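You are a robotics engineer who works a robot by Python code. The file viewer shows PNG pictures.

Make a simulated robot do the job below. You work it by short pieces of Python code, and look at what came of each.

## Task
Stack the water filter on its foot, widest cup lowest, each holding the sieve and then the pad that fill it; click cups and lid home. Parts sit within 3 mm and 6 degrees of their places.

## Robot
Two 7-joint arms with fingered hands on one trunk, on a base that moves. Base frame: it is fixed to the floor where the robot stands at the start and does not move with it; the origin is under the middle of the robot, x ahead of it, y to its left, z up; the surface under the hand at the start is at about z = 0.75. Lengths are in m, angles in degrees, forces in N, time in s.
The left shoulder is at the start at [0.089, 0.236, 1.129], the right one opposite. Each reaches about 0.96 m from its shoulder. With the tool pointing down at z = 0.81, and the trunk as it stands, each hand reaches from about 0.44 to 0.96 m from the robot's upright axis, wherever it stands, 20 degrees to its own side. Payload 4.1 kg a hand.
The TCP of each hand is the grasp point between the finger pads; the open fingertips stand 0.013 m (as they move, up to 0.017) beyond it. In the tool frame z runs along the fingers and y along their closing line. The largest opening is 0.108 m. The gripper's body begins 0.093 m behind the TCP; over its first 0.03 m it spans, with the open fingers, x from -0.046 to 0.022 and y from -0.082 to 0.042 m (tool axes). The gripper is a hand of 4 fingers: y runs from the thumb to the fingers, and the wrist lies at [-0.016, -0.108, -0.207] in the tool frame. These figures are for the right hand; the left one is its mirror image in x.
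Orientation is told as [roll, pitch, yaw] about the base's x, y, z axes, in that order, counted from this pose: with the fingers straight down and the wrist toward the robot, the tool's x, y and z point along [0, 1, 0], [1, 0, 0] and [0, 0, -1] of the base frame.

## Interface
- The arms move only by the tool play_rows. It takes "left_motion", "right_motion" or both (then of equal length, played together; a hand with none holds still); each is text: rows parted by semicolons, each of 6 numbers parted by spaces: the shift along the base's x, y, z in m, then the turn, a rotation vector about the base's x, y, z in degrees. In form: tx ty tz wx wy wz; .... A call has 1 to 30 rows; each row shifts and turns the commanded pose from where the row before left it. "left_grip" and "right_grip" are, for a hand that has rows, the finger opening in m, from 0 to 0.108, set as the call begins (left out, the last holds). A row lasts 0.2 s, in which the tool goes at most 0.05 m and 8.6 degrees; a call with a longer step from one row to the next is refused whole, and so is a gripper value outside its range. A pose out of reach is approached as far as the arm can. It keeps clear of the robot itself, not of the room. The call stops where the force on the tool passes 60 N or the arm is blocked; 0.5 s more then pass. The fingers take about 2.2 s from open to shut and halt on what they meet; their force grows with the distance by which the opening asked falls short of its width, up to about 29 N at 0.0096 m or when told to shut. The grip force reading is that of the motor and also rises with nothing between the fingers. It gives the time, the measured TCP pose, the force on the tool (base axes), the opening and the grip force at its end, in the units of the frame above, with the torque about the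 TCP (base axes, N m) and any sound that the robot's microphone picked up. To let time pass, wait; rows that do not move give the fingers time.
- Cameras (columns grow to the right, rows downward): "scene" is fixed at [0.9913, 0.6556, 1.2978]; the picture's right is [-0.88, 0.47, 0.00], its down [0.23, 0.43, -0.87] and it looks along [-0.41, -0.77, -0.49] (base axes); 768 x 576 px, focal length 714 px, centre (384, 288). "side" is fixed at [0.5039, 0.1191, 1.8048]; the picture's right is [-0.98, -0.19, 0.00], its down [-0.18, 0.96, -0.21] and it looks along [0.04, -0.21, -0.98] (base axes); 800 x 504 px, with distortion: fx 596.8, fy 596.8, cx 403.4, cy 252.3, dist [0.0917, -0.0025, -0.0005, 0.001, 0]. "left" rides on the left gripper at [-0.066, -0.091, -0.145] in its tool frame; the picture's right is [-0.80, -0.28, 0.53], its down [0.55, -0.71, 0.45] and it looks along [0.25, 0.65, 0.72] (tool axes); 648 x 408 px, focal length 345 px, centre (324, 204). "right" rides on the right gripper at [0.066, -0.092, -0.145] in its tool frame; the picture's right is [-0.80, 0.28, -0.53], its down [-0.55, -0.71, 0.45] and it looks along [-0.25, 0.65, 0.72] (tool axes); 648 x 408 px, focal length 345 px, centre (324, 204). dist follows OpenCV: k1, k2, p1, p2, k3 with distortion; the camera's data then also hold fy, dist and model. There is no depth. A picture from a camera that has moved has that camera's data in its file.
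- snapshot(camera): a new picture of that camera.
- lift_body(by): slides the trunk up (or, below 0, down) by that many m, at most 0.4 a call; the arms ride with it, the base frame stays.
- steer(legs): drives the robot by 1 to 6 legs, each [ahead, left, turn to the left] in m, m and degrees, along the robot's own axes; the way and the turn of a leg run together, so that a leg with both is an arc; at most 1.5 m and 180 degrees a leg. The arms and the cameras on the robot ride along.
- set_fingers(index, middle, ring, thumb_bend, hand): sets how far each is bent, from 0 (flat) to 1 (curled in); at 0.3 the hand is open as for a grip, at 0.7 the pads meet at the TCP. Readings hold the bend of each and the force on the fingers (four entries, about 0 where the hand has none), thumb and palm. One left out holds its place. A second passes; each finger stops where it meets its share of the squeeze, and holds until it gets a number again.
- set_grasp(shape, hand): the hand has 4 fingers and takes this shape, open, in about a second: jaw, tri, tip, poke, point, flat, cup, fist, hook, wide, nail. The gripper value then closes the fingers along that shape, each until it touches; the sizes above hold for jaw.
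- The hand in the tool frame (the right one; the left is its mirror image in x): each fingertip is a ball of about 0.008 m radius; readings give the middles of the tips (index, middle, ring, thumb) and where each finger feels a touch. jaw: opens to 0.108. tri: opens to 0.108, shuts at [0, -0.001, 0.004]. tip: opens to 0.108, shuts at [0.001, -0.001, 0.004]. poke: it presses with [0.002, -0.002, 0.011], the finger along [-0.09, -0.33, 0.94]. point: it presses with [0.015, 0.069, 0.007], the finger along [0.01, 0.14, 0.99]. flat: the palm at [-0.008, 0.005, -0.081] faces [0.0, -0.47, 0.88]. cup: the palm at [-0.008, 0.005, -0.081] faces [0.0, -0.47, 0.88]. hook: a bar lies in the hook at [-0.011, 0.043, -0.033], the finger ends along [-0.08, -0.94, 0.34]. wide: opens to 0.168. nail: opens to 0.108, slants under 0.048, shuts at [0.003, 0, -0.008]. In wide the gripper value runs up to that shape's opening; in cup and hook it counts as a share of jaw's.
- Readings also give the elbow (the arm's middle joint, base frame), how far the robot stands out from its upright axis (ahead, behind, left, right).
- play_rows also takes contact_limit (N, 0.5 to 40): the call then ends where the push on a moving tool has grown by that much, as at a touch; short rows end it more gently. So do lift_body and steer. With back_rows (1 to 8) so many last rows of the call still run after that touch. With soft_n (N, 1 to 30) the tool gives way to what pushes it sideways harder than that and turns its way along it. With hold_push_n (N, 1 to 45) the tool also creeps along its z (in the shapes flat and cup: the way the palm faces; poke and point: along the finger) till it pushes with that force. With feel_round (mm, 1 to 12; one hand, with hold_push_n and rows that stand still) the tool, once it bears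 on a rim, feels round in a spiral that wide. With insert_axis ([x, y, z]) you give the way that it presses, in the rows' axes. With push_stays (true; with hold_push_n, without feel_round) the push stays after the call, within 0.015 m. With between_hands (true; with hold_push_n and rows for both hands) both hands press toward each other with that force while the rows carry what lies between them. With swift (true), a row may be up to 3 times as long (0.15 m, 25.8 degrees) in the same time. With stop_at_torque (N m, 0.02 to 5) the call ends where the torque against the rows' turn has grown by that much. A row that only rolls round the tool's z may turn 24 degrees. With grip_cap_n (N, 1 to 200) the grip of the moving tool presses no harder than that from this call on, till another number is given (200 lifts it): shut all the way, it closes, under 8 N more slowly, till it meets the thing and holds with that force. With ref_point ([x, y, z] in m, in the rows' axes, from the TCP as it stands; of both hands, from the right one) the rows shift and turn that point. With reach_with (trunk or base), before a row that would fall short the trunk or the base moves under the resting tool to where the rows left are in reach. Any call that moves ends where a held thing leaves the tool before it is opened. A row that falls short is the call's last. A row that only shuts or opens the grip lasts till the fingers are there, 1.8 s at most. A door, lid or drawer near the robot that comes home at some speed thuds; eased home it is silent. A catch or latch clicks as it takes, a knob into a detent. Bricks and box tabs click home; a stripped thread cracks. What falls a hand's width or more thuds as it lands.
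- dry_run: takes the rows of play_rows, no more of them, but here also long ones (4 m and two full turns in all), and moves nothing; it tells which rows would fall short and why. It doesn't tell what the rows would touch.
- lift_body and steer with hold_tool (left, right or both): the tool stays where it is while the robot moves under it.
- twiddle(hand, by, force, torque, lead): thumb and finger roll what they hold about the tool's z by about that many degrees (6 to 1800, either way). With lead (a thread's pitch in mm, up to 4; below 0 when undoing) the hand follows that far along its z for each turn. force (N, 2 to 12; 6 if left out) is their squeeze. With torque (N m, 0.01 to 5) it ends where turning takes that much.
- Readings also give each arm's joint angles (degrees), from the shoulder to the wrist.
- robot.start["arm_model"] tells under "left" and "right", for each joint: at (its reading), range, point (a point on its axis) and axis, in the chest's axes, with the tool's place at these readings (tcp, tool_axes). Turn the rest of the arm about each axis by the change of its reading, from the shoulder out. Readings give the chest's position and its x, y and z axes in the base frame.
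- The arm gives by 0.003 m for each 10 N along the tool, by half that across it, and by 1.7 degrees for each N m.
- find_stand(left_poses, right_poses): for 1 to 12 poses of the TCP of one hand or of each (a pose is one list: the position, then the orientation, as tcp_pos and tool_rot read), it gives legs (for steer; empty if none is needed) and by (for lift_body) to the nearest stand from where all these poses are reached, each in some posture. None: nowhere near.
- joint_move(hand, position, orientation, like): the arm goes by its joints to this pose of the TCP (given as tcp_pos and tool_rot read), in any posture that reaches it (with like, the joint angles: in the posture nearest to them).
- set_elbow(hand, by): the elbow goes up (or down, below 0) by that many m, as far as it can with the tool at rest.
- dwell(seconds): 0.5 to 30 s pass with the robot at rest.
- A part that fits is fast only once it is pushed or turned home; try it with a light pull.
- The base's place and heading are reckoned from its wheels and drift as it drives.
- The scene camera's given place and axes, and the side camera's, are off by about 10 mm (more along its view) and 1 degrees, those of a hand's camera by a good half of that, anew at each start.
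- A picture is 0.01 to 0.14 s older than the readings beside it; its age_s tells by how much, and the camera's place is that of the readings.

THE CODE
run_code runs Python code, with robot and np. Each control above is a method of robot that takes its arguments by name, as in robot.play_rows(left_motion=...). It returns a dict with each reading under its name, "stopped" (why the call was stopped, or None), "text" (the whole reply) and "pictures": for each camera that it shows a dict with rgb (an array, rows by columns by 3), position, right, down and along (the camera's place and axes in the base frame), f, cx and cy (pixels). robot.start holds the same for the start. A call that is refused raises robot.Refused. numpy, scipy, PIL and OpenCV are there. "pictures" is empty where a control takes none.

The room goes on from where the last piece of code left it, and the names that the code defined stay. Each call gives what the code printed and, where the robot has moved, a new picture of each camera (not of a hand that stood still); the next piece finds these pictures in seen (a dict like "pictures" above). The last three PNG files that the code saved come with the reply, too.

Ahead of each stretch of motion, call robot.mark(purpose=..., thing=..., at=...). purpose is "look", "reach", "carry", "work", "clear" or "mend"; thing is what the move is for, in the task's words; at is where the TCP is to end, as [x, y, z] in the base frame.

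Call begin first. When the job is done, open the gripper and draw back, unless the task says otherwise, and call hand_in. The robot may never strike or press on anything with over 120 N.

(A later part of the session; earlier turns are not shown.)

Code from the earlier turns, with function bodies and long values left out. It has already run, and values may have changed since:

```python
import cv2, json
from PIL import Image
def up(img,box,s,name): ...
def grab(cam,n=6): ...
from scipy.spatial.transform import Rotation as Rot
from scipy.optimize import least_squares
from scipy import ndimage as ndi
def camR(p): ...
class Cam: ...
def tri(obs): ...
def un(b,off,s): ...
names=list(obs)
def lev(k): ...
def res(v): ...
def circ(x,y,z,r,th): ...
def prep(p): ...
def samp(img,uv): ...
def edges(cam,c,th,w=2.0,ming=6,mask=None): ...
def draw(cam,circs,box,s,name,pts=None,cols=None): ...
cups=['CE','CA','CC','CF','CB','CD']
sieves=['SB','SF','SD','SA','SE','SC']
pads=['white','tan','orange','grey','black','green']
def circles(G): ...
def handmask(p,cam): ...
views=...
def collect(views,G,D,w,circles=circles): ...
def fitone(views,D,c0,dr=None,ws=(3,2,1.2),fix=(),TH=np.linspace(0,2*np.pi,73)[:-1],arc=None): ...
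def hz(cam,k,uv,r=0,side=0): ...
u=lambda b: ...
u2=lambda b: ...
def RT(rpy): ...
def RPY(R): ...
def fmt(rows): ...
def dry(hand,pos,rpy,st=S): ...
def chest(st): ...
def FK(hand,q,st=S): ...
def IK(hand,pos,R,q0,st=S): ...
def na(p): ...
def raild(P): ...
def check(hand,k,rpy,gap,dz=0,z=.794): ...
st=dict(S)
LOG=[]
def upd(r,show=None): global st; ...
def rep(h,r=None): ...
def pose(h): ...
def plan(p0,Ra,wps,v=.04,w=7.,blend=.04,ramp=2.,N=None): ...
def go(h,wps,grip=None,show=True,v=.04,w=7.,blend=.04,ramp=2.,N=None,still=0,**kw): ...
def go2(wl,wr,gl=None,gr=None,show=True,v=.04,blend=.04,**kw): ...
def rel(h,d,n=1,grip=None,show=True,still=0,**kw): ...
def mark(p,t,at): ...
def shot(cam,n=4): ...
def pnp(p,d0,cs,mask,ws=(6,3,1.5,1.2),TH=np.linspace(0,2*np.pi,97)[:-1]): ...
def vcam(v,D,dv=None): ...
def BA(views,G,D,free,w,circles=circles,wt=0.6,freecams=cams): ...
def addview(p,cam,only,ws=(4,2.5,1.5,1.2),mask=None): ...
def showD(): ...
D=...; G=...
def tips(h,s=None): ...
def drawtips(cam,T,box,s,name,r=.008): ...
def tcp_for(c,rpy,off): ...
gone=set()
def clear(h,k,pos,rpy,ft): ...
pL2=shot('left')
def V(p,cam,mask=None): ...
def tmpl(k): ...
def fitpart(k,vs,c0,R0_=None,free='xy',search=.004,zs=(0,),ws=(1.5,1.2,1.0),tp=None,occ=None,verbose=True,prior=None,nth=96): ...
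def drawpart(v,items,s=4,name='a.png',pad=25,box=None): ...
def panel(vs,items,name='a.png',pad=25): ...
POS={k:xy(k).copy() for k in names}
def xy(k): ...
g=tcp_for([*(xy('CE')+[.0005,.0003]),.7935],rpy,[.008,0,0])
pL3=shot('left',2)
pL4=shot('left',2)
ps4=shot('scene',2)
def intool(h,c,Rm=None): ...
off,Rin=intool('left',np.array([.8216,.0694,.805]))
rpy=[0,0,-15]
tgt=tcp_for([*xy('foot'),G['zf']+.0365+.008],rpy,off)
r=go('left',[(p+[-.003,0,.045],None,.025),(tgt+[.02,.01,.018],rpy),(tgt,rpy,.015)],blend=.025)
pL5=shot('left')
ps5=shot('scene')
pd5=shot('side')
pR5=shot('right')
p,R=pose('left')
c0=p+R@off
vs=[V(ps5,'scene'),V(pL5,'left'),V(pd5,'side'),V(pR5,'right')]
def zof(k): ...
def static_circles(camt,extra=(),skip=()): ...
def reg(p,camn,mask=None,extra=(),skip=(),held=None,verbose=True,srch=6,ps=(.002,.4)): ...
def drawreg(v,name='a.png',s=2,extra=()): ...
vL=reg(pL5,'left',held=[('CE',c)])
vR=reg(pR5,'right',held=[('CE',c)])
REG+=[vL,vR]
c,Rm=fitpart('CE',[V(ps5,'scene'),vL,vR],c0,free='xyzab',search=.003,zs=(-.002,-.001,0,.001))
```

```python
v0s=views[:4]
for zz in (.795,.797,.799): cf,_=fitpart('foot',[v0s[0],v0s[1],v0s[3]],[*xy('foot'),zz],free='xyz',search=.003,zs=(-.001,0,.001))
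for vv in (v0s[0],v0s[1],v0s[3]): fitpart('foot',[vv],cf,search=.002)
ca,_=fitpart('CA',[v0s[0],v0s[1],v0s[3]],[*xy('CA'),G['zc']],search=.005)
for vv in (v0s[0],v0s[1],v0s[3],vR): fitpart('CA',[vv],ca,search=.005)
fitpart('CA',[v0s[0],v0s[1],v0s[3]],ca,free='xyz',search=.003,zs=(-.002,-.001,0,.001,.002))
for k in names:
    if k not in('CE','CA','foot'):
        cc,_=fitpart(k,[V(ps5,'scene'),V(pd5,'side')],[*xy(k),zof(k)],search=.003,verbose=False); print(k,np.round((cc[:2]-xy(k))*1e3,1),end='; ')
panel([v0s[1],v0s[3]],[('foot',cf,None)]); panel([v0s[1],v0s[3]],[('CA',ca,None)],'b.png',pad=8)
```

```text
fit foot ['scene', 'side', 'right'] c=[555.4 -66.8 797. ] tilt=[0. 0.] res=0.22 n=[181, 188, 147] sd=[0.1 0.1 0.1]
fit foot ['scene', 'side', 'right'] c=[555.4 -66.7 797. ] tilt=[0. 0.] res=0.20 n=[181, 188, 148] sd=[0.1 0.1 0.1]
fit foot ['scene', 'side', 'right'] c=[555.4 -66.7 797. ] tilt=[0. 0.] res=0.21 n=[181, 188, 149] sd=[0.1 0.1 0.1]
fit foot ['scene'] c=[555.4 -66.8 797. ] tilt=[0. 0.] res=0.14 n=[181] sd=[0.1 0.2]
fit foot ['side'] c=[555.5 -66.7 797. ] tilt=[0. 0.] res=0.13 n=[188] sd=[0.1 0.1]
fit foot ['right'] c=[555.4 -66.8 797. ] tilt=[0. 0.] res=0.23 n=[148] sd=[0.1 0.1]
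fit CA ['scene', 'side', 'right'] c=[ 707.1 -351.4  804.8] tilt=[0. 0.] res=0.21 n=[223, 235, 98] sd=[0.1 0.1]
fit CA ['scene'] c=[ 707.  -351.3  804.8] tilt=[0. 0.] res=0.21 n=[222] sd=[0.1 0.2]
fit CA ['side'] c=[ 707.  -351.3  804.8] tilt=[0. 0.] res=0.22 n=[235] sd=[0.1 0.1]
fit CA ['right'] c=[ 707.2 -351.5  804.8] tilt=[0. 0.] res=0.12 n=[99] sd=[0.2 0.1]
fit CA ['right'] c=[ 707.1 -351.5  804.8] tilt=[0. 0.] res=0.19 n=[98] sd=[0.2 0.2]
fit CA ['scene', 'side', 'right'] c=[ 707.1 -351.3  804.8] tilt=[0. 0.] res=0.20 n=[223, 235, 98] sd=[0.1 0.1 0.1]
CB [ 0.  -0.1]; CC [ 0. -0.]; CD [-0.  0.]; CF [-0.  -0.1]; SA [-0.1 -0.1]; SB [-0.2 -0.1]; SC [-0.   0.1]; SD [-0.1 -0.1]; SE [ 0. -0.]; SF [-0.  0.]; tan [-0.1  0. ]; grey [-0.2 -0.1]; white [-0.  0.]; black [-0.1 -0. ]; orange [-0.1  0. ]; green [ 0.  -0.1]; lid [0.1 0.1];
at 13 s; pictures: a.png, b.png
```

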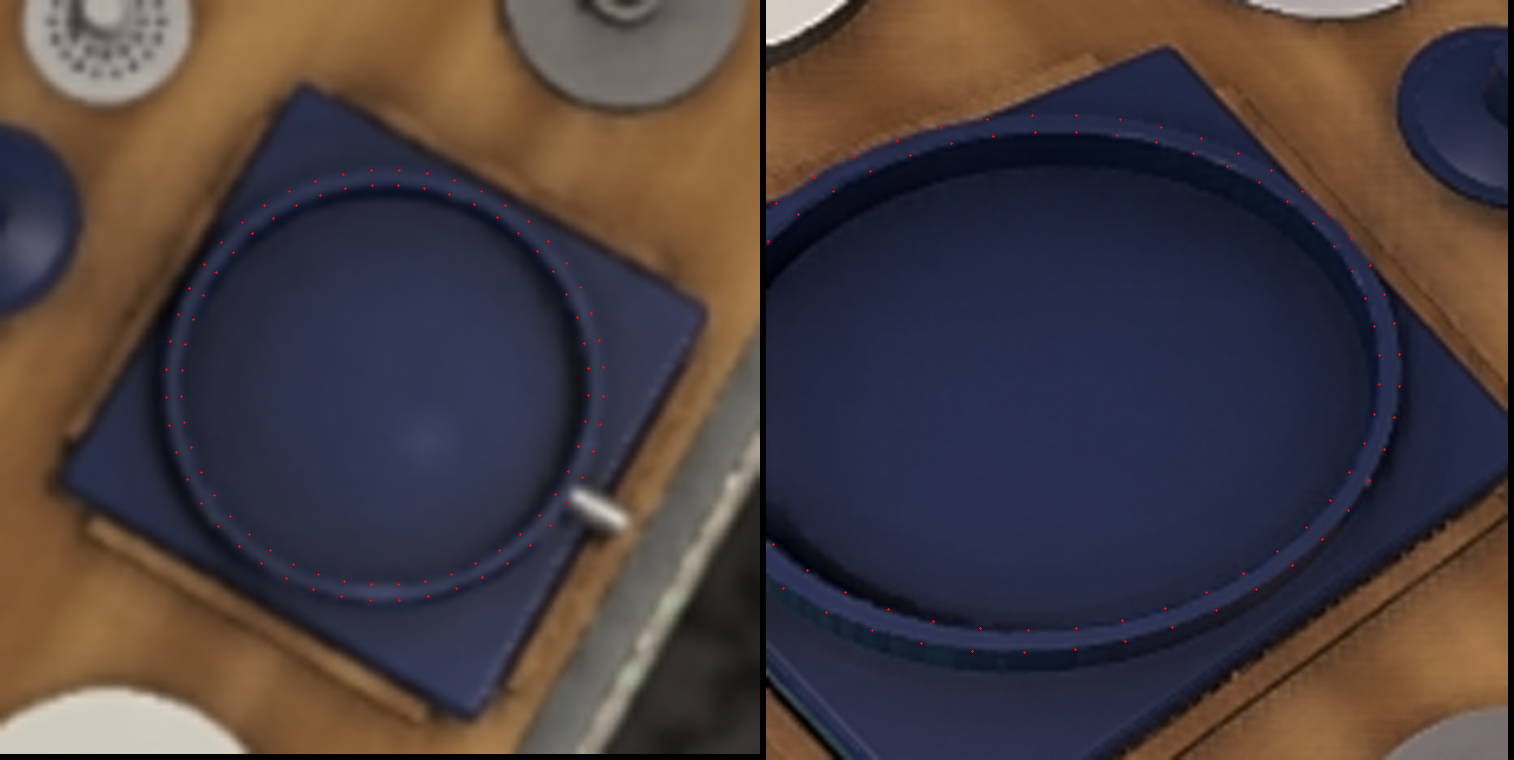

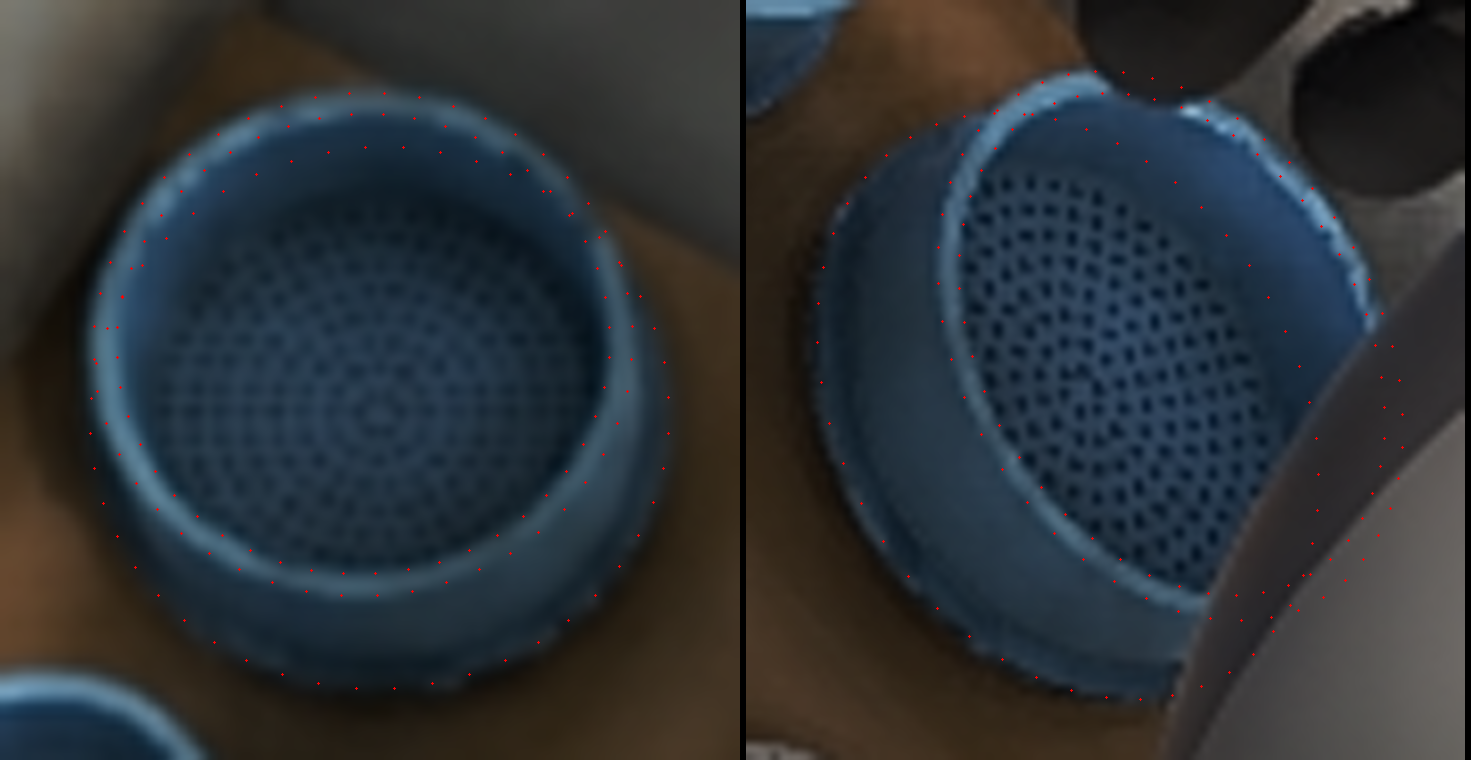

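```python
def align(h,c,Rm,tc,n=2,level=1.0,show=True,**kw):
    p,R=pose(h); ax=Rm[:,2]; w=np.cross(ax,[0,0,1])*level; Rw=Rot.from_rotvec(w).as_matrix()
    pn=np.array(tc)+Rw@(p-c)
    return rel(h,np.r_[pn-p,np.degrees(w)],n=n,show=show,**kw)
def measure(h,k,c0,Rm0=None,other=False,extra=(),occ=None,n=3,search=.002,zs=(-.001,0,.001),free='xyzab',side=False,pic=True,items=()):
    ph=shot(h,n); vs=[V(shot('scene',2),'scene'),reg(ph,h,held=[(k,c0)],extra=extra)]
    if other:
        o='left' if h=='right' else 'right'; vs.append(reg(shot(o,n),o,held=[(k,c0)],extra=extra))
    if side: vs.append(V(shot('side',2),'side'))
    c,Rm=fitpart(k,vs,c0,Rm0,free=free,search=search,zs=zs,occ=occ)
    if pic: panel(vs,[(k,c,Rm)]+list(items))
    return c,Rm,vs
F0=np.array([.5554,-.0668])
tc=np.r_[F0,G['zf']+.0365+.002]
align('left',c,Rm,tc)
c,Rm,vs=measure('left','CE',tc,other=True)
```

```text
t=14.2 left pos=[0.5538, -0.0744, 0.825] rot=[0.5, -0.7, -15.0] F=[0.3, -0.6, -0.9] M=[-0.02, 0.0, -0.02] gap=0.1005 gf=25.8 ff=[17.1, 9.2, 4.3, 0.0, 29.1, 0.0] stop=None {"left joints allow a turn about the tool's z of": [200.0, -80.0]}
reg left [ 2.1 -0.6 -0.4] [0.16 0.12 0.01] res 0.13 557 / 576 tcp shift [-1.1 -1.3 -0.6]
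reg right [-0.7 -0.3 -0. ] [0.05 0.03 0.  ] res 0.12 1225 / 1318 tcp shift [-0.2  0.7 -0.3]
fit CE ['scene', 'left', 'right'] c=[555.9 -67.3 835.4] tilt=[ 0.  -0.1] res=0.24 n=[200, 74, 111] sd=[0.1 0.1 0.1 2.3 2.5]
at 14 s; pictures: scene, left, side
```

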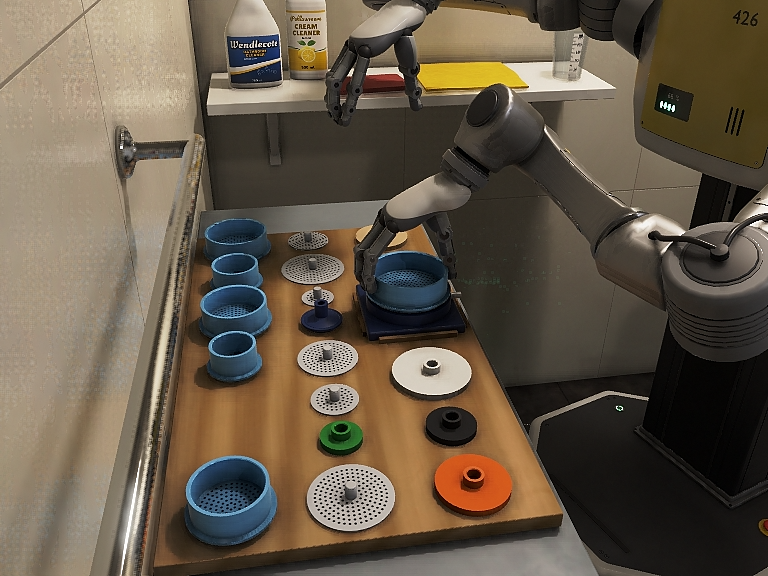

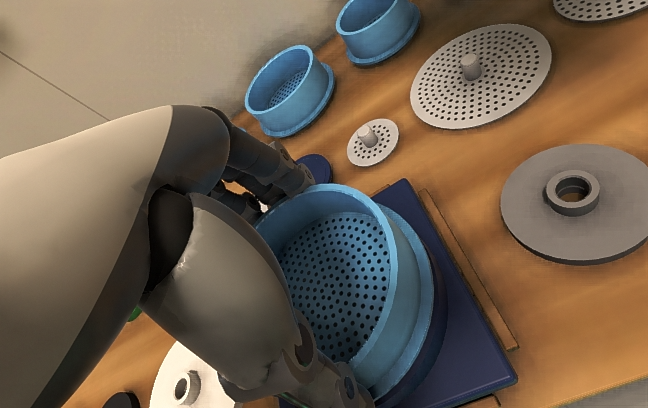

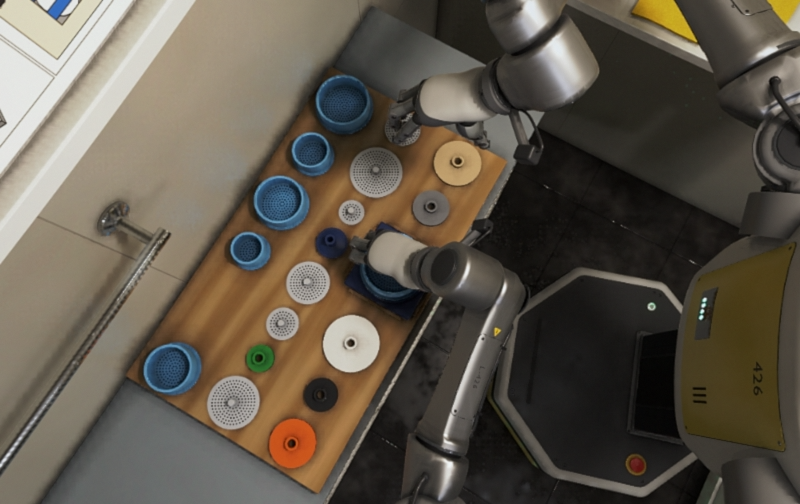

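```python
mark('work','widest cup',pose('left')[0]-[0,0,.008])
rows=[[-.0004,.0004,-.001,0,0,0]]+[[0,0,-.0015,0,0,0]]*7
r=upd(robot.play_rows(left_motion=fmt(rows),contact_limit=5),'left')
print(r['text'][:600])
p,R=pose('left')
c,Rm,vs=measure('left','CE',np.r_[F0,p[2]+.0104],other=True)
```

```text
t=16.2 left pos=[0.5531, -0.0742, 0.8196] rot=[0.5, -0.7, -15.0] F=[0.3, 2.2, 0.4] M=[0.03, 0.01, 0.01] gap=0.0993 gf=24.4 ff=[16.2, 9.4, 4.3, 0.0, 27.6, 0.0] stop=stopped in row 8 (left hand): the force on the tool changed by as much as was asked; the commanded pose now lies on the row's line, as far along as the tool got {"left joints allow a turn about the tool's z of": [200.0, -80.0], 'heard': 'snap', 'stopped in row 8 (left hand)': "the force on the tool changed by as much as was asked; the commanded pose now lies on the row's line, as far along as the tool got"}
time: 16.2
left_tcp_pos: [0.5531, -0.0742, 0.8196]
left_tool_rot: [0.5, -0.7, -15.0]
left_force: [0.3, 2.2, 0.4]
left_moment: [0.03, 0.01, 0.01]
left_finger_gap: 0.0993
left_finger_force: 24.4
left_shape: wide
left_bend: [0.33, 0.32, 0.34, 0.36]
left_finger forces: [16.2, 9.4, 4.3, 0.0, 27.6, 0.0]
left_fingertips: [[-0.0086, 0.057, 0.004], [0.0083, 0.0587, 0.0034], [0.0271, 0.0559, 0.0004], [0.007, -0.058, 0.0018]]
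left_touch: [[-0.0081, 0.0518, -0.0115], [0.0085, 0.0541, 0.0044], [0.0251, 0.0509, 0.0012], [0.0061, -0.0519, -0.011]]
left_joint angles: [59.9, 23.5, -72.2, 117.4, 26.4, -93.8, 81
reg left [ 1.4  0.1 -1.4] [0.16 0.08 0.03] res 0.13 536 / 551 tcp shift [-2.  -0.5  0.1]
reg right [-0.9 -0.2  0. ] [0.03 0.02 0.  ] res 0.12 1232 / 1319 tcp shift [-0.2  0.8 -0.4]
fit CE ['scene', 'left', 'right'] c=[555.3 -66.8 829. ] tilt=[-0.1 -0.1] res=0.23 n=[204, 69, 114] sd=[0.1 0.1 0.1 2.1 2.6]
at 16 s; pictures: scene, left, side
```

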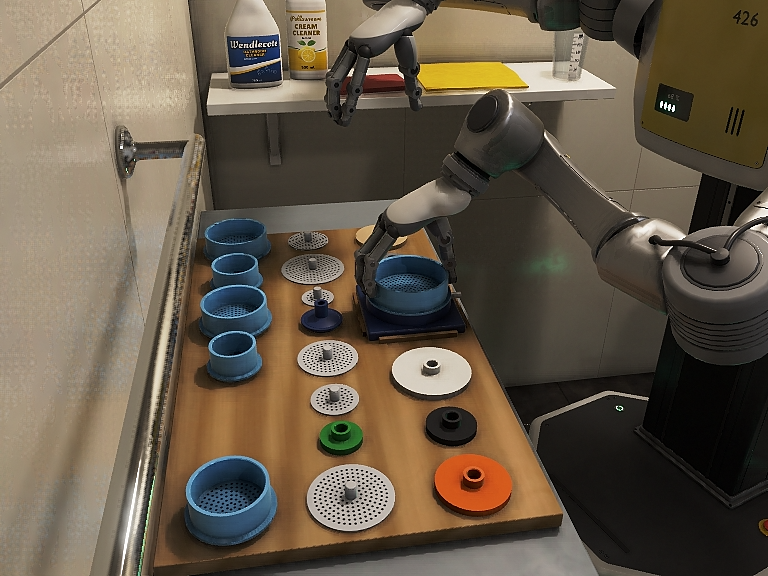

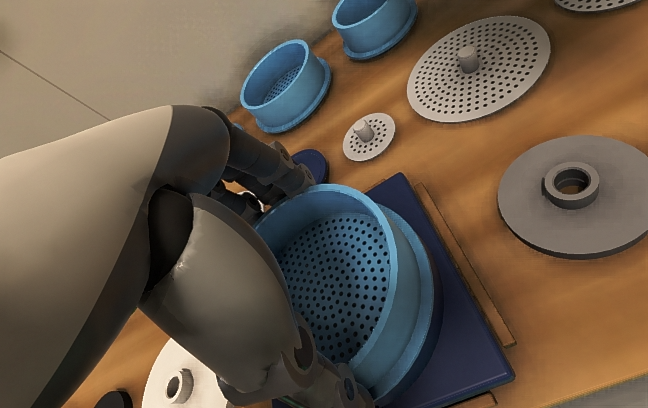

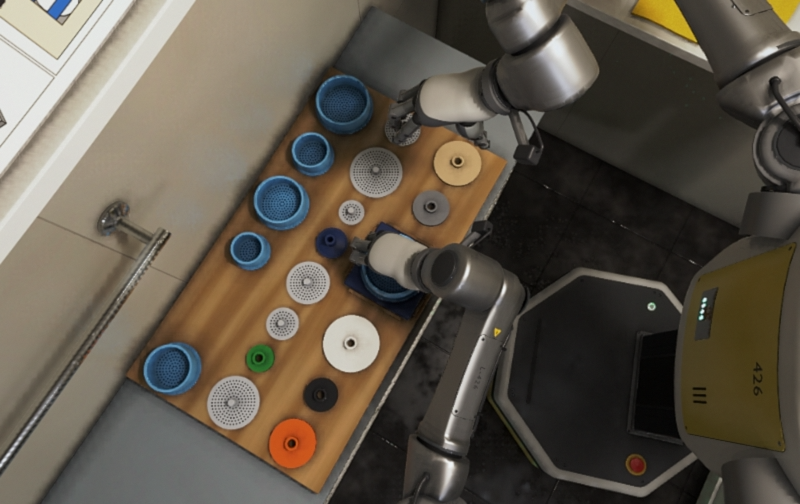

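```python
r=rel('left',[0,0,-.004],n=3,still=2)
r=rel('left',[0,0,.006],n=3,still=2)
p,R=pose('left')
c,Rm,vs=measure('left','CE',np.r_[F0,.829],other=True,zs=(-.001,0,.001,.002))
```

```text
t=17.7 left pos=[0.5528, -0.0743, 0.8193] rot=[0.5, -0.7, -15.0] F=[0.1, 0.9, 6.0] M=[0.01, 0.02, -0.01] gap=0.0992 gf=25.2 ff=[16.0, 9.3, 4.0, 0.1, 26.8, 0.0] stop=None {'left_mean force': [0.26, 1.02, 6.57], 'right_mean force': [0.13, -0.12, -0.16], "left joints allow a turn about the tool's z of": [200.0, -80.0]}
t=19.2 left pos=[0.5528, -0.0732, 0.82] rot=[0.4, -0.6, -15.0] F=[0.3, 0.4, -5.0] M=[-0.05, -0.02, -0.01] gap=0.1 gf=24.4 ff=[14.2, 9.8, 4.4, 0.1, 26.9, 0.1] stop=None {'left_mean force': [0.04, -0.15, -5.38], 'right_mean force': [0.0, 0.1, 0.36], "left joints allow a turn about the tool's z of": [200.0, -80.0]}
reg left [2.2 1.3 0.2] [0.14 0.   0.04] res 0.13 545 / 565 tcp shift [-1.9 -0.3 -2.1]
reg right [-0.9 -0.1  0. ] [0.03 0.01 0.  ] res 0.12 1225 / 1318 tcp shift [-0.3  0.8 -0.5]
fit CE ['scene', 'left', 'right'] c=[555.1 -67.  830.1] tilt=[0.5 0.4] res=0.24 n=[212, 61, 113] sd=[0.1 0.1 0.1 2.1 2.5]
at 19 s; pictures: scene, side
```

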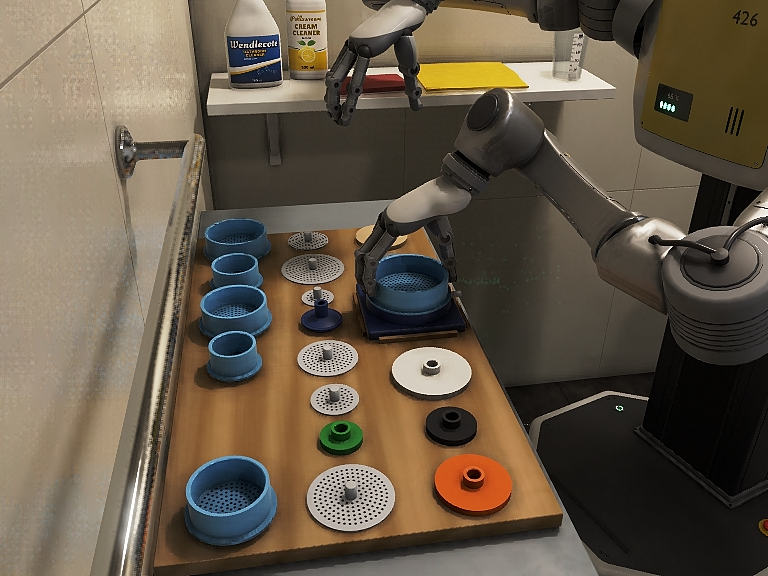

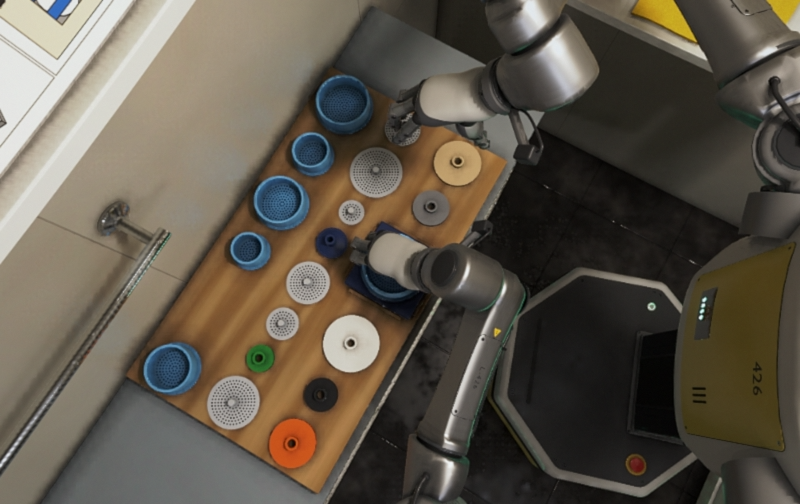

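```python
PARK={'left':(np.array([.53,.24,.95]),[0,0,-15]),'right':(np.array([.53,-.27,.97]),[0,0,0])}
mark('clear','widest cup',PARK['left'][0])
r=rel('left',[0,0,-.002],n=1)
r=rel('left',[0,0,0],n=1,grip=.122)
mark('reach','largest sieve',np.r_[xy('SB'),.82])
upd(robot.set_grasp(shape='tri',hand='right')); print(st['right_fingertips'])
p,_=pose('left')
r=go2([(p+[0,0,.06],None,.03),PARK['left']],[(np.r_[xy('SB'),.82],[0,0,0])],gr=.03)
print(st['right_fingertips'])
pR=shot('right'); ps=shot('scene'); pd=shot('side')
cE,RE=fitpart('CE',[V(ps,'scene'),V(pd,'side')],np.r_[F0,.829],free='xyzab',search=.002,zs=(-.001,0,.001))
vR=reg(pR,'right',extra=[('CE',cE)]); REG.append(vR)
fitpart('SB',[V(ps,'scene'),vR],np.r_[xy('SB'),G['zs']])
drawtips(vcam(vR,D),tips('right')+vR['dtcp'],(230,130,480,340),4,'a.png')
drawtips(vcam(V(ps,'scene'),D),tips('right')+vR['dtcp'],(260,140,380,300),7,'b.png');
```

```text
t=19.9 left pos=[0.5529, -0.0732, 0.8199] rot=[0.6, -0.8, -15.1] F=[0.3, 1.4, -1.8] M=[0.0, -0.08, 0.02] gap=0.1 gf=24.9 ff=[14.5, 9.6, 4.1, 0.0, 26.7, 0.0] stop=None {"left joints allow a turn about the tool's z of": [200.0, -80.0]}
t=21.6 left pos=[0.5528, -0.0733, 0.8202] rot=[0.6, -0.5, -14.9] F=[-0.4, -0.3, 0.2] M=[0.0, 0.0, -0.01] gap=0.1226 gf=0.0 ff=[0.1, 0.1, 0.0, 0.0, 0.1, 0.1] stop=None {'left_mean force': [0.5, -0.08, -0.44], 'right_mean force': [-0.09, -0.1, -0.05], "left joints allow a turn about the tool's z of": [200.0, -80.0]}
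[[0.0094, 0.061, 0.0039], [-0.01, 0.0618, 0.0041], [-0.0271, -0.007, -0.0561], [-0.007, -0.0611, 0.0014]]
t=26.1 left pos=[0.5295, 0.2412, 0.9498] rot=[-0.3, -0.4, -15.2] F=[-0.2, 0.3, 0.6] M=[-0.02, 0.04, 0.0] gap=0.123 gf=0.0 ff=[0.0, 0.0, 0.0, 0.0, 0.0, 0.0] stop=None {"left joints allow a turn about the tool's z of": [240.0, -100.0], "right joints allow a turn about the tool's z of": [310.0, -30.0]}
t=26.1 right pos=[0.6253, -0.2391, 0.823] rot=[0.0, 0.1, 0.1] F=[-0.3, -0.2, 0.1] M=[-0.01, 0.02, 0.01] gap=0.0306 gf=0.2 ff=[0.0, 0.0, 0.0, 0.0, 0.0, 0.0] stop=None {"left joints allow a turn about the tool's z of": [240.0, -100.0], "right joints allow a turn about the tool's z of": [310.0, -30.0]}
[[0.0092, 0.0222, 0.0039], [-0.0095, 0.0216, 0.0048], [-0.0268, -0.0074, -0.0584], [-0.001, -0.0234, 0.004]]
fit CE ['scene', 'side'] c=[554.6 -65.4 829. ] tilt=[-0.  -0.1] res=0.13 n=[244, 248] sd=[0.1 0.1 0.1 2.4 2.6]
reg right [-1.1 -0.8 -0.6] [0.18 0.07 0.09] res 0.12 494 / 549 tcp shift [-0.6  1.3 -0. ]
fit SB ['scene', 'right'] c=[ 624.4 -240.   770.4] tilt=[0. 0.] res=0.21 n=[188, 152] sd=[0.  0.1]
at 26 s; pictures: scene, right, left, side, a.png, b.png
```

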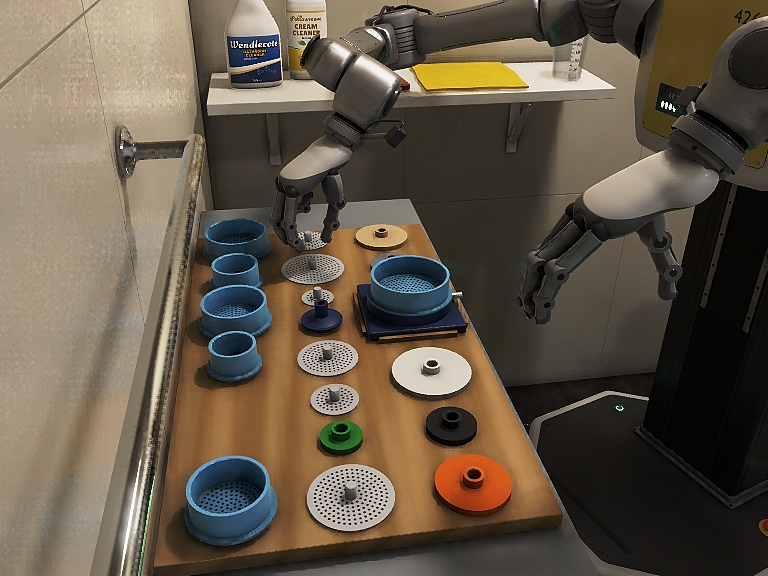

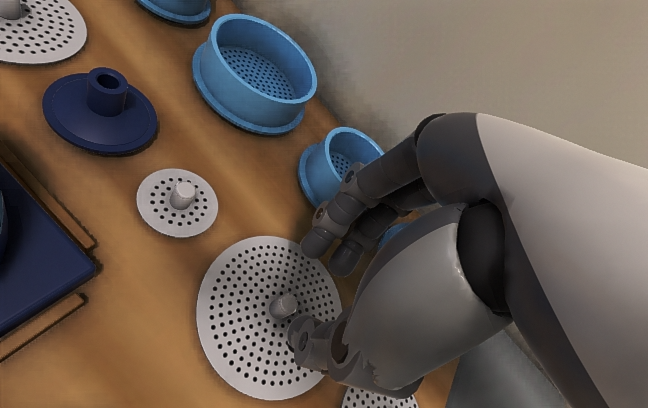

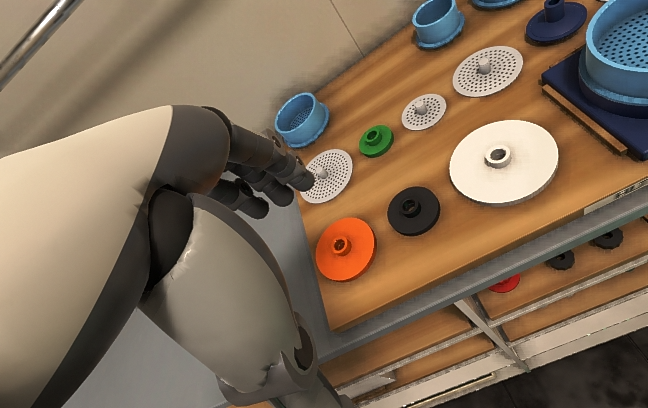

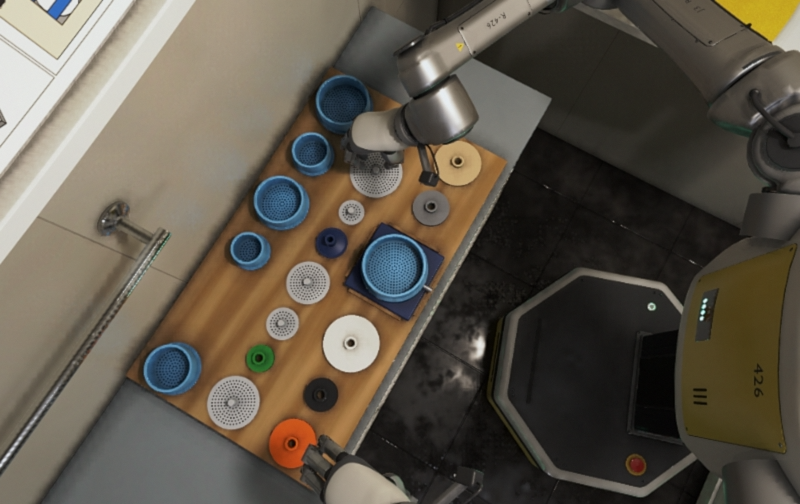

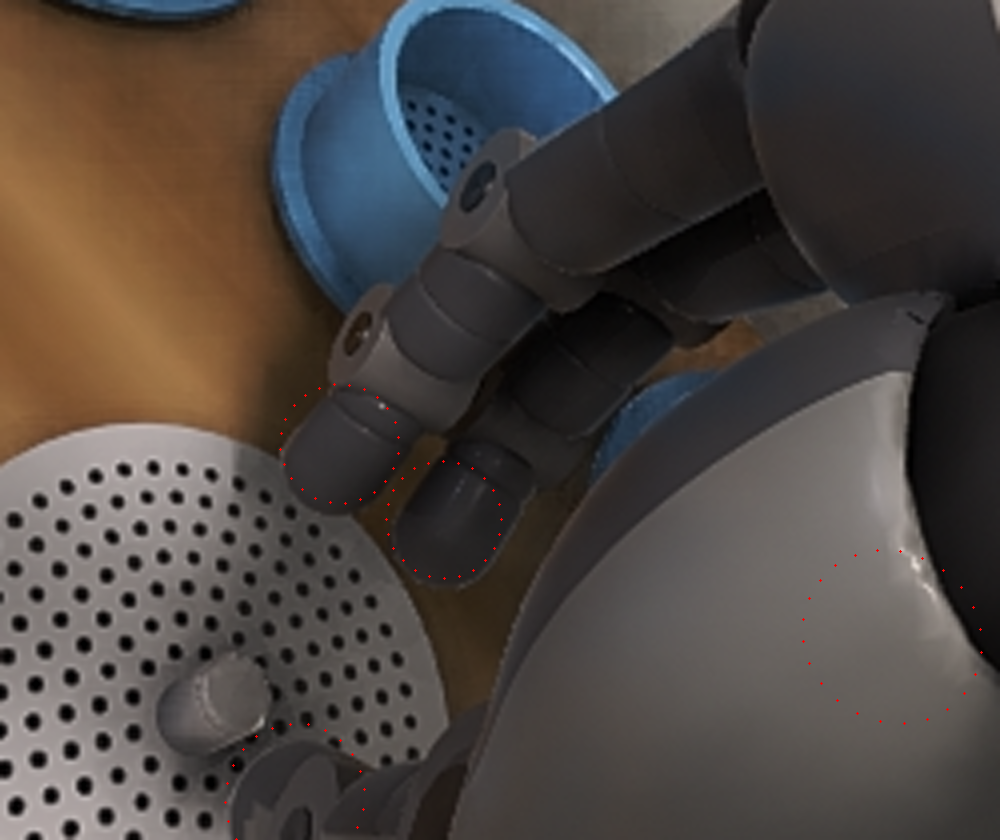

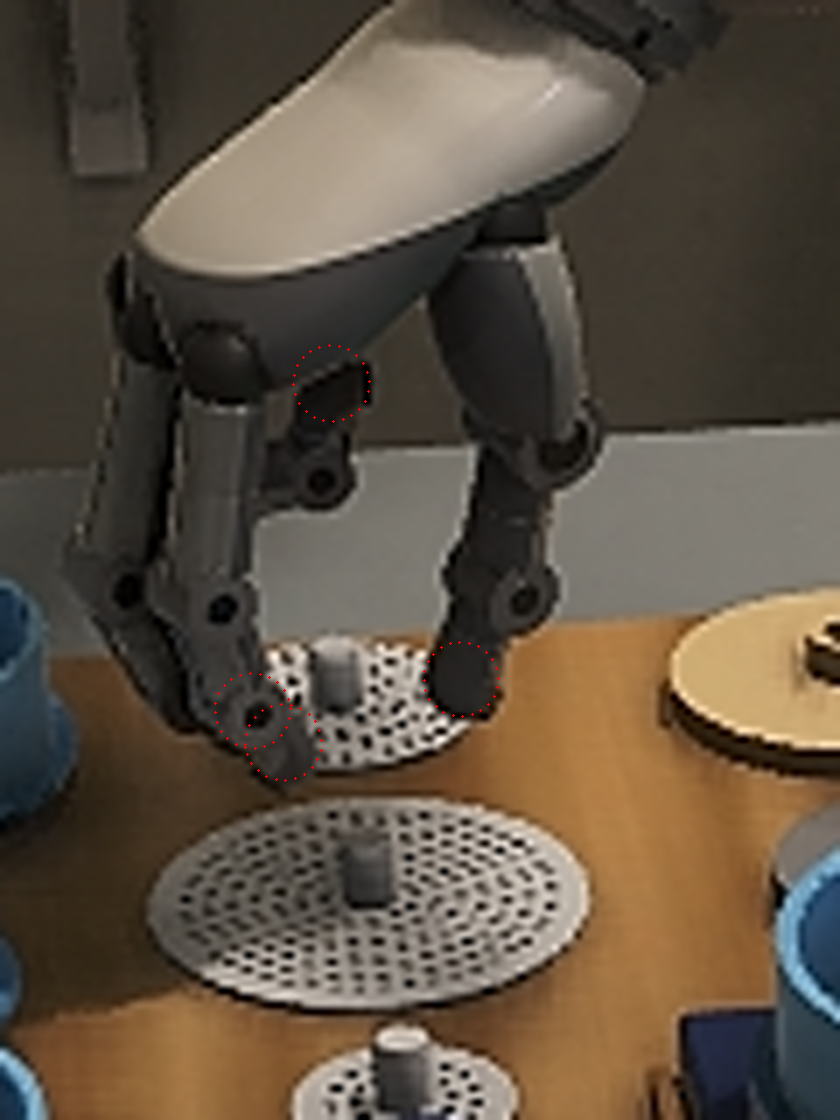

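```python
STK=[('CE',cE)]
DT={'left':np.array([-.001,-.0005,-.0003]),'right':vR['dtcp'].copy()}
rpy=[0,0,0]
g=tcp_for([*xy('SB'),G['zs']+.0105],rpy,[0,.0013,.0043])-DT['right']
mark('reach','largest sieve',g); print(g)
r=go('right',[(g,rpy,.014)])
print(np.round((tips('right')+DT['right']-[*xy('SB'),G['zs']])*1e3,1))
pR=shot('right',2); vR=reg(pR,'right',extra=STK,skip=['SB']); REG.append(vR)
c,_=fitpart('SB',[vR],np.r_[xy('SB'),G['zs']])
drawtips(vcam(vR,D),tips('right')+vR['dtcp'],(230,180,430,360),5,'a.png');
```

```text
[ 0.62374226 -0.24139384  0.78522442]
t=27.4 right pos=[0.624, -0.2413, 0.7859] rot=[0.0, 0.0, 0.1] F=[1.4, -0.5, 2.9] M=[-0.01, -0.06, 0.01] gap=0.0305 gf=0.0 ff=[1.9, 1.2, 0.0, 0.0, 0.1, 0.1] stop=None {"right joints allow a turn about the tool's z of": [320.0, -30.0]}
[[ 21.1   9.3  11.6]
 [ 20.6  -9.4  10.7]
 [ -8.4 -26.7  73.9]
 [-24.4  -0.9  11.5]]
reg right [-0.4  0.1 -0.3] [0.21 0.08 0.03] res 0.13 343 / 395 tcp shift [-1.   0.2 -0.4]
fit SB ['right'] c=[ 624.3 -240.   770.4] tilt=[0. 0.] res=0.15 n=[122] sd=[0.  0.1]
at 27 s; pictures: scene, right, side, a.png
```

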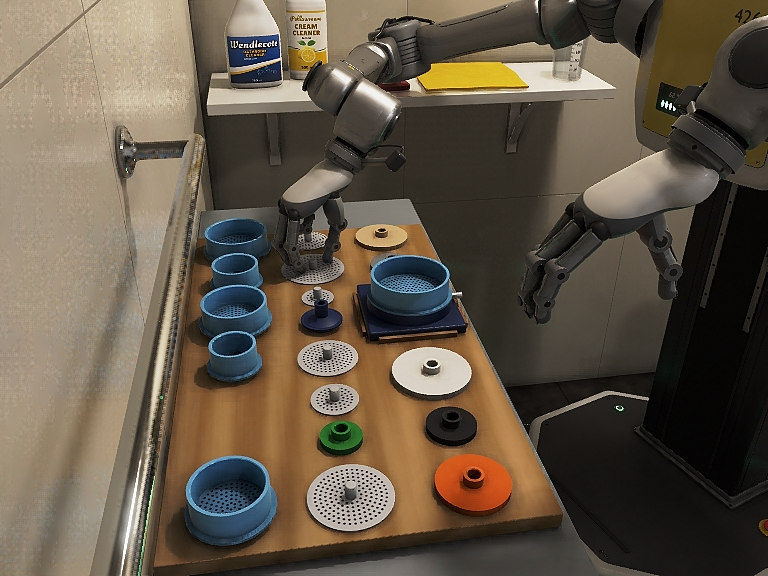

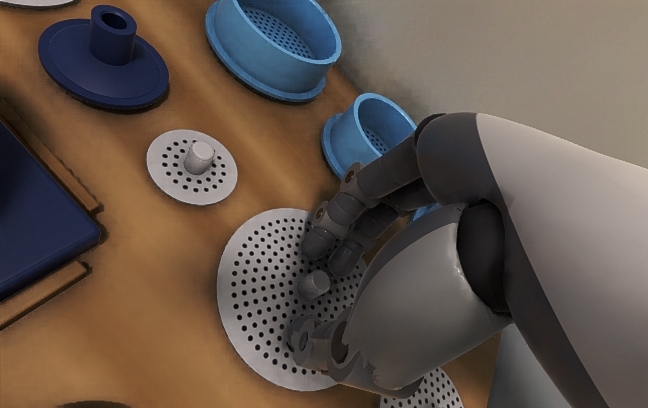

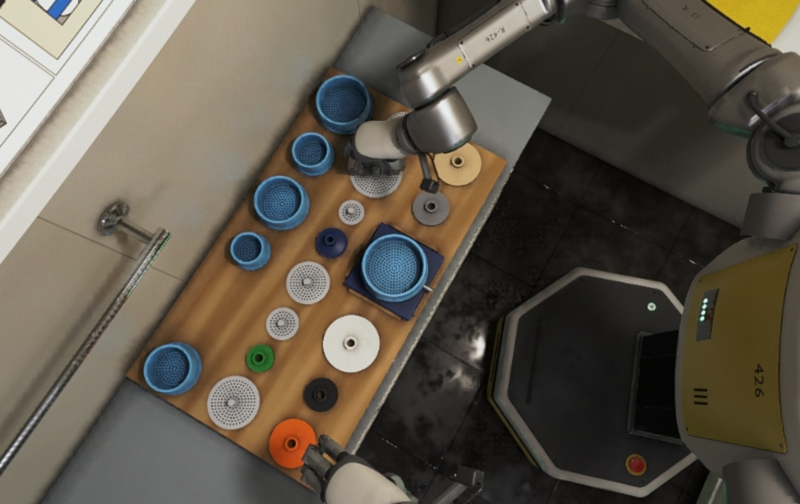

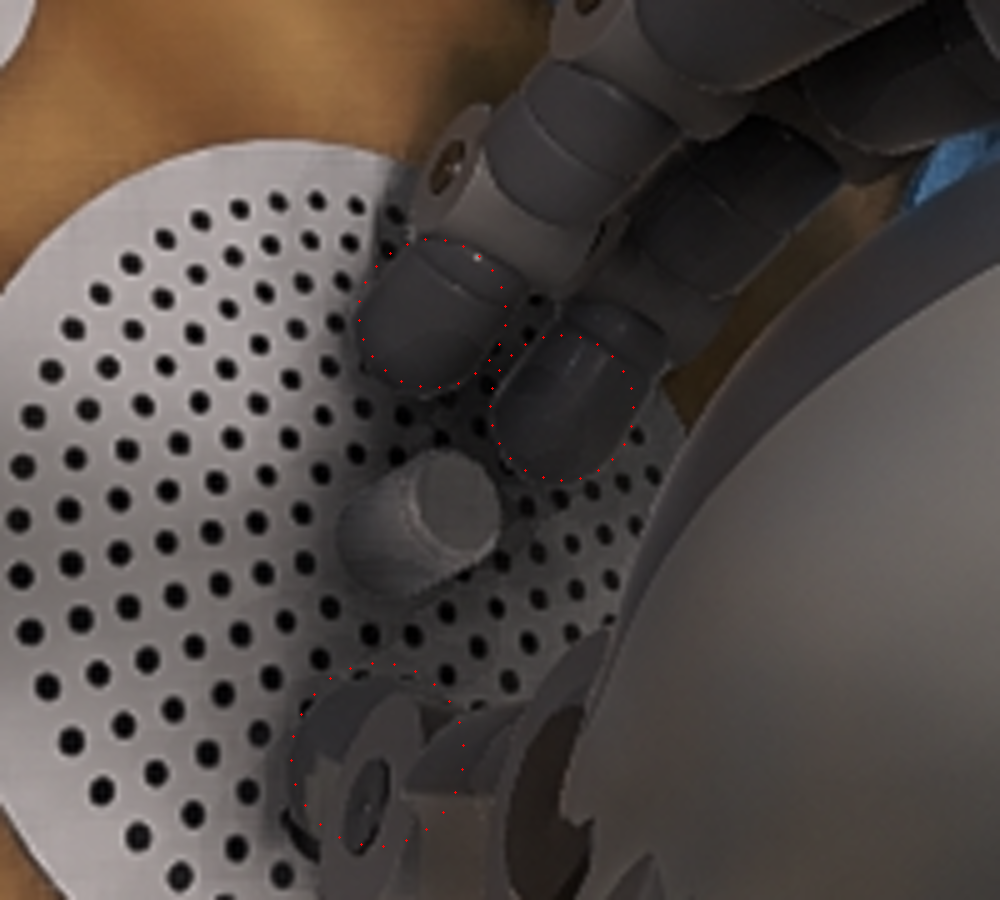

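```python
print(LOG[-1][:1500])
```

```text
time: 27.4
left_tcp_pos: [0.529, 0.2409, 0.9502]
left_tool_rot: [-0.3, -0.4, -15.2]
left_force: [-0.1, 0.2, 0.5]
left_moment: [0.02, 0.0, 0.02]
left_finger_gap: 0.123
left_finger_force: 0.1
left_shape: wide
left_bend: [0.28, 0.26, 0.26, 0.12]
left_finger forces: [0.1, 0.0, 0.0, 0.1, 0.0, 0.0]
left_fingertips: [[-0.008, 0.0688, -0.0009], [0.01, 0.0687, 0.0007], [0.0275, 0.0691, -0.0034], [0.0086, -0.0678, -0.0024]]
left_joint angles: [43.8, 73.7, -38.4, 143.4, 55.5, -79.3, 61.2]
left_elbow: [0.2612, 0.5782, 1.0809]
right_tcp_pos: [0.624, -0.2413, 0.7859]
right_tool_rot: [0.0, 0.0, 0.1]
right_force: [1.4, -0.5, 2.9]
right_moment: [-0.01, -0.06, 0.01]
right_finger_gap: 0.0305
right_finger_force: 0.0
right_shape: tri
right_bend: [0.59, 0.59, 0.95, 0.58]
right_finger forces: [1.9, 1.2, 0.0, 0.0, 0.1, 0.1]
right_fingertips: [[0.0092, 0.0222, 0.0039], [-0.0095, 0.0216, 0.0048], [-0.0268, -0.0074, -0.0584], [-0.001, -0.0234, 0.004]]
right_touch: [[0.0113, 0.0234, 0.0123], [-0.0143, 0.0205, 0.0123], -, -]
right_joint angles: [45.6, 59.8, -46.5, 106.0, -135.6, 69.8, -126.7]
right_elbow: [0.3132, -0.5248, 1.014]
right joints allow a turn about the tool's z of: [320.0, -30.0]
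trunk travel left (down, up): [-0.625, 0.315]
robot x, y, heading: [0.0021, -0.0007, -0.3]
stands out: [0.686, 0.289, 0.647, 0.606]
chest position: [0.0048, 0.0004, 1.1198]
chest axes: [[1.0, 0.0, -0.0033], [0.0, 1.0, -0.0002], [0.0033, 0.0002, 1.0]]
at 27 s; pictures: none, as the robot has not moved
```

```python
r=rel('right',[0,0,.0022],n=1,still=7,grip=0.0,grip_cap_n=8)
print(st['right_fingertips'],st.get('right_touch'))
pR=shot('right',3); ps=shot('scene',3); vR=reg(pR,'right',extra=STK,skip=['SB']); REG.append(vR)
c,Rm=fitpart('SB',[vR,V(ps,'scene')],np.r_[xy('SB'),G['zs']],free='xyzab',zs=(0,.001))
p,R=pose('right'); print('in tool',np.round(R.T@(c-p-vR['dtcp'])*1e3,1))
drawtips(vcam(vR,D),tips('right')+vR['dtcp'],(230,180,430,360),5,'a.png');
drawtips(vcam(V(ps,'scene'),D),tips('right')+vR['dtcp'],(270,190,360,290),10,'b.png');
```

```text
t=29.5 right pos=[0.622, -0.2416, 0.7854] rot=[0.0, 0.1, 0.0] F=[0.4, 0.5, 0.9] M=[0.05, -0.06, -0.03] gap=0.0012 gf=6.0 ff=[5.4, 1.4, 0.0, 0.1, 4.9, 0.1] stop=None {'left_mean force': [0.16, 0.19, -0.05], 'right_mean force': [-0.08, 0.14, 0.74], "right joints allow a turn about the tool's z of": [320.0, -30.0]}
[[0.0101, 0.0105, 0.0046], [-0.0103, 0.006, 0.0041], [-0.0267, -0.0072, -0.0663], [0.0007, -0.0111, 0.0029]] [[0.0055, 0.0067, 0.0068], [-0.0039, 0.0027, 0.004], None, [0.001, -0.0053, 0.0038]]
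reg right [-2.  -0.1 -0.7] [0.16 0.04 0.07] res 0.13 340 / 395 tcp shift [-1.4  1.6 -0.6]
fit SB ['right', 'scene'] c=[ 623.  -240.3  770.2] tilt=[-0.1 -0. ] res=0.13 n=[123, 162] sd=[0.1 0.1 0.1 3.4 2.8]
in tool [-0.3  2.3 14.6]
at 29 s; pictures: scene, right, side, a.png, b.png
```

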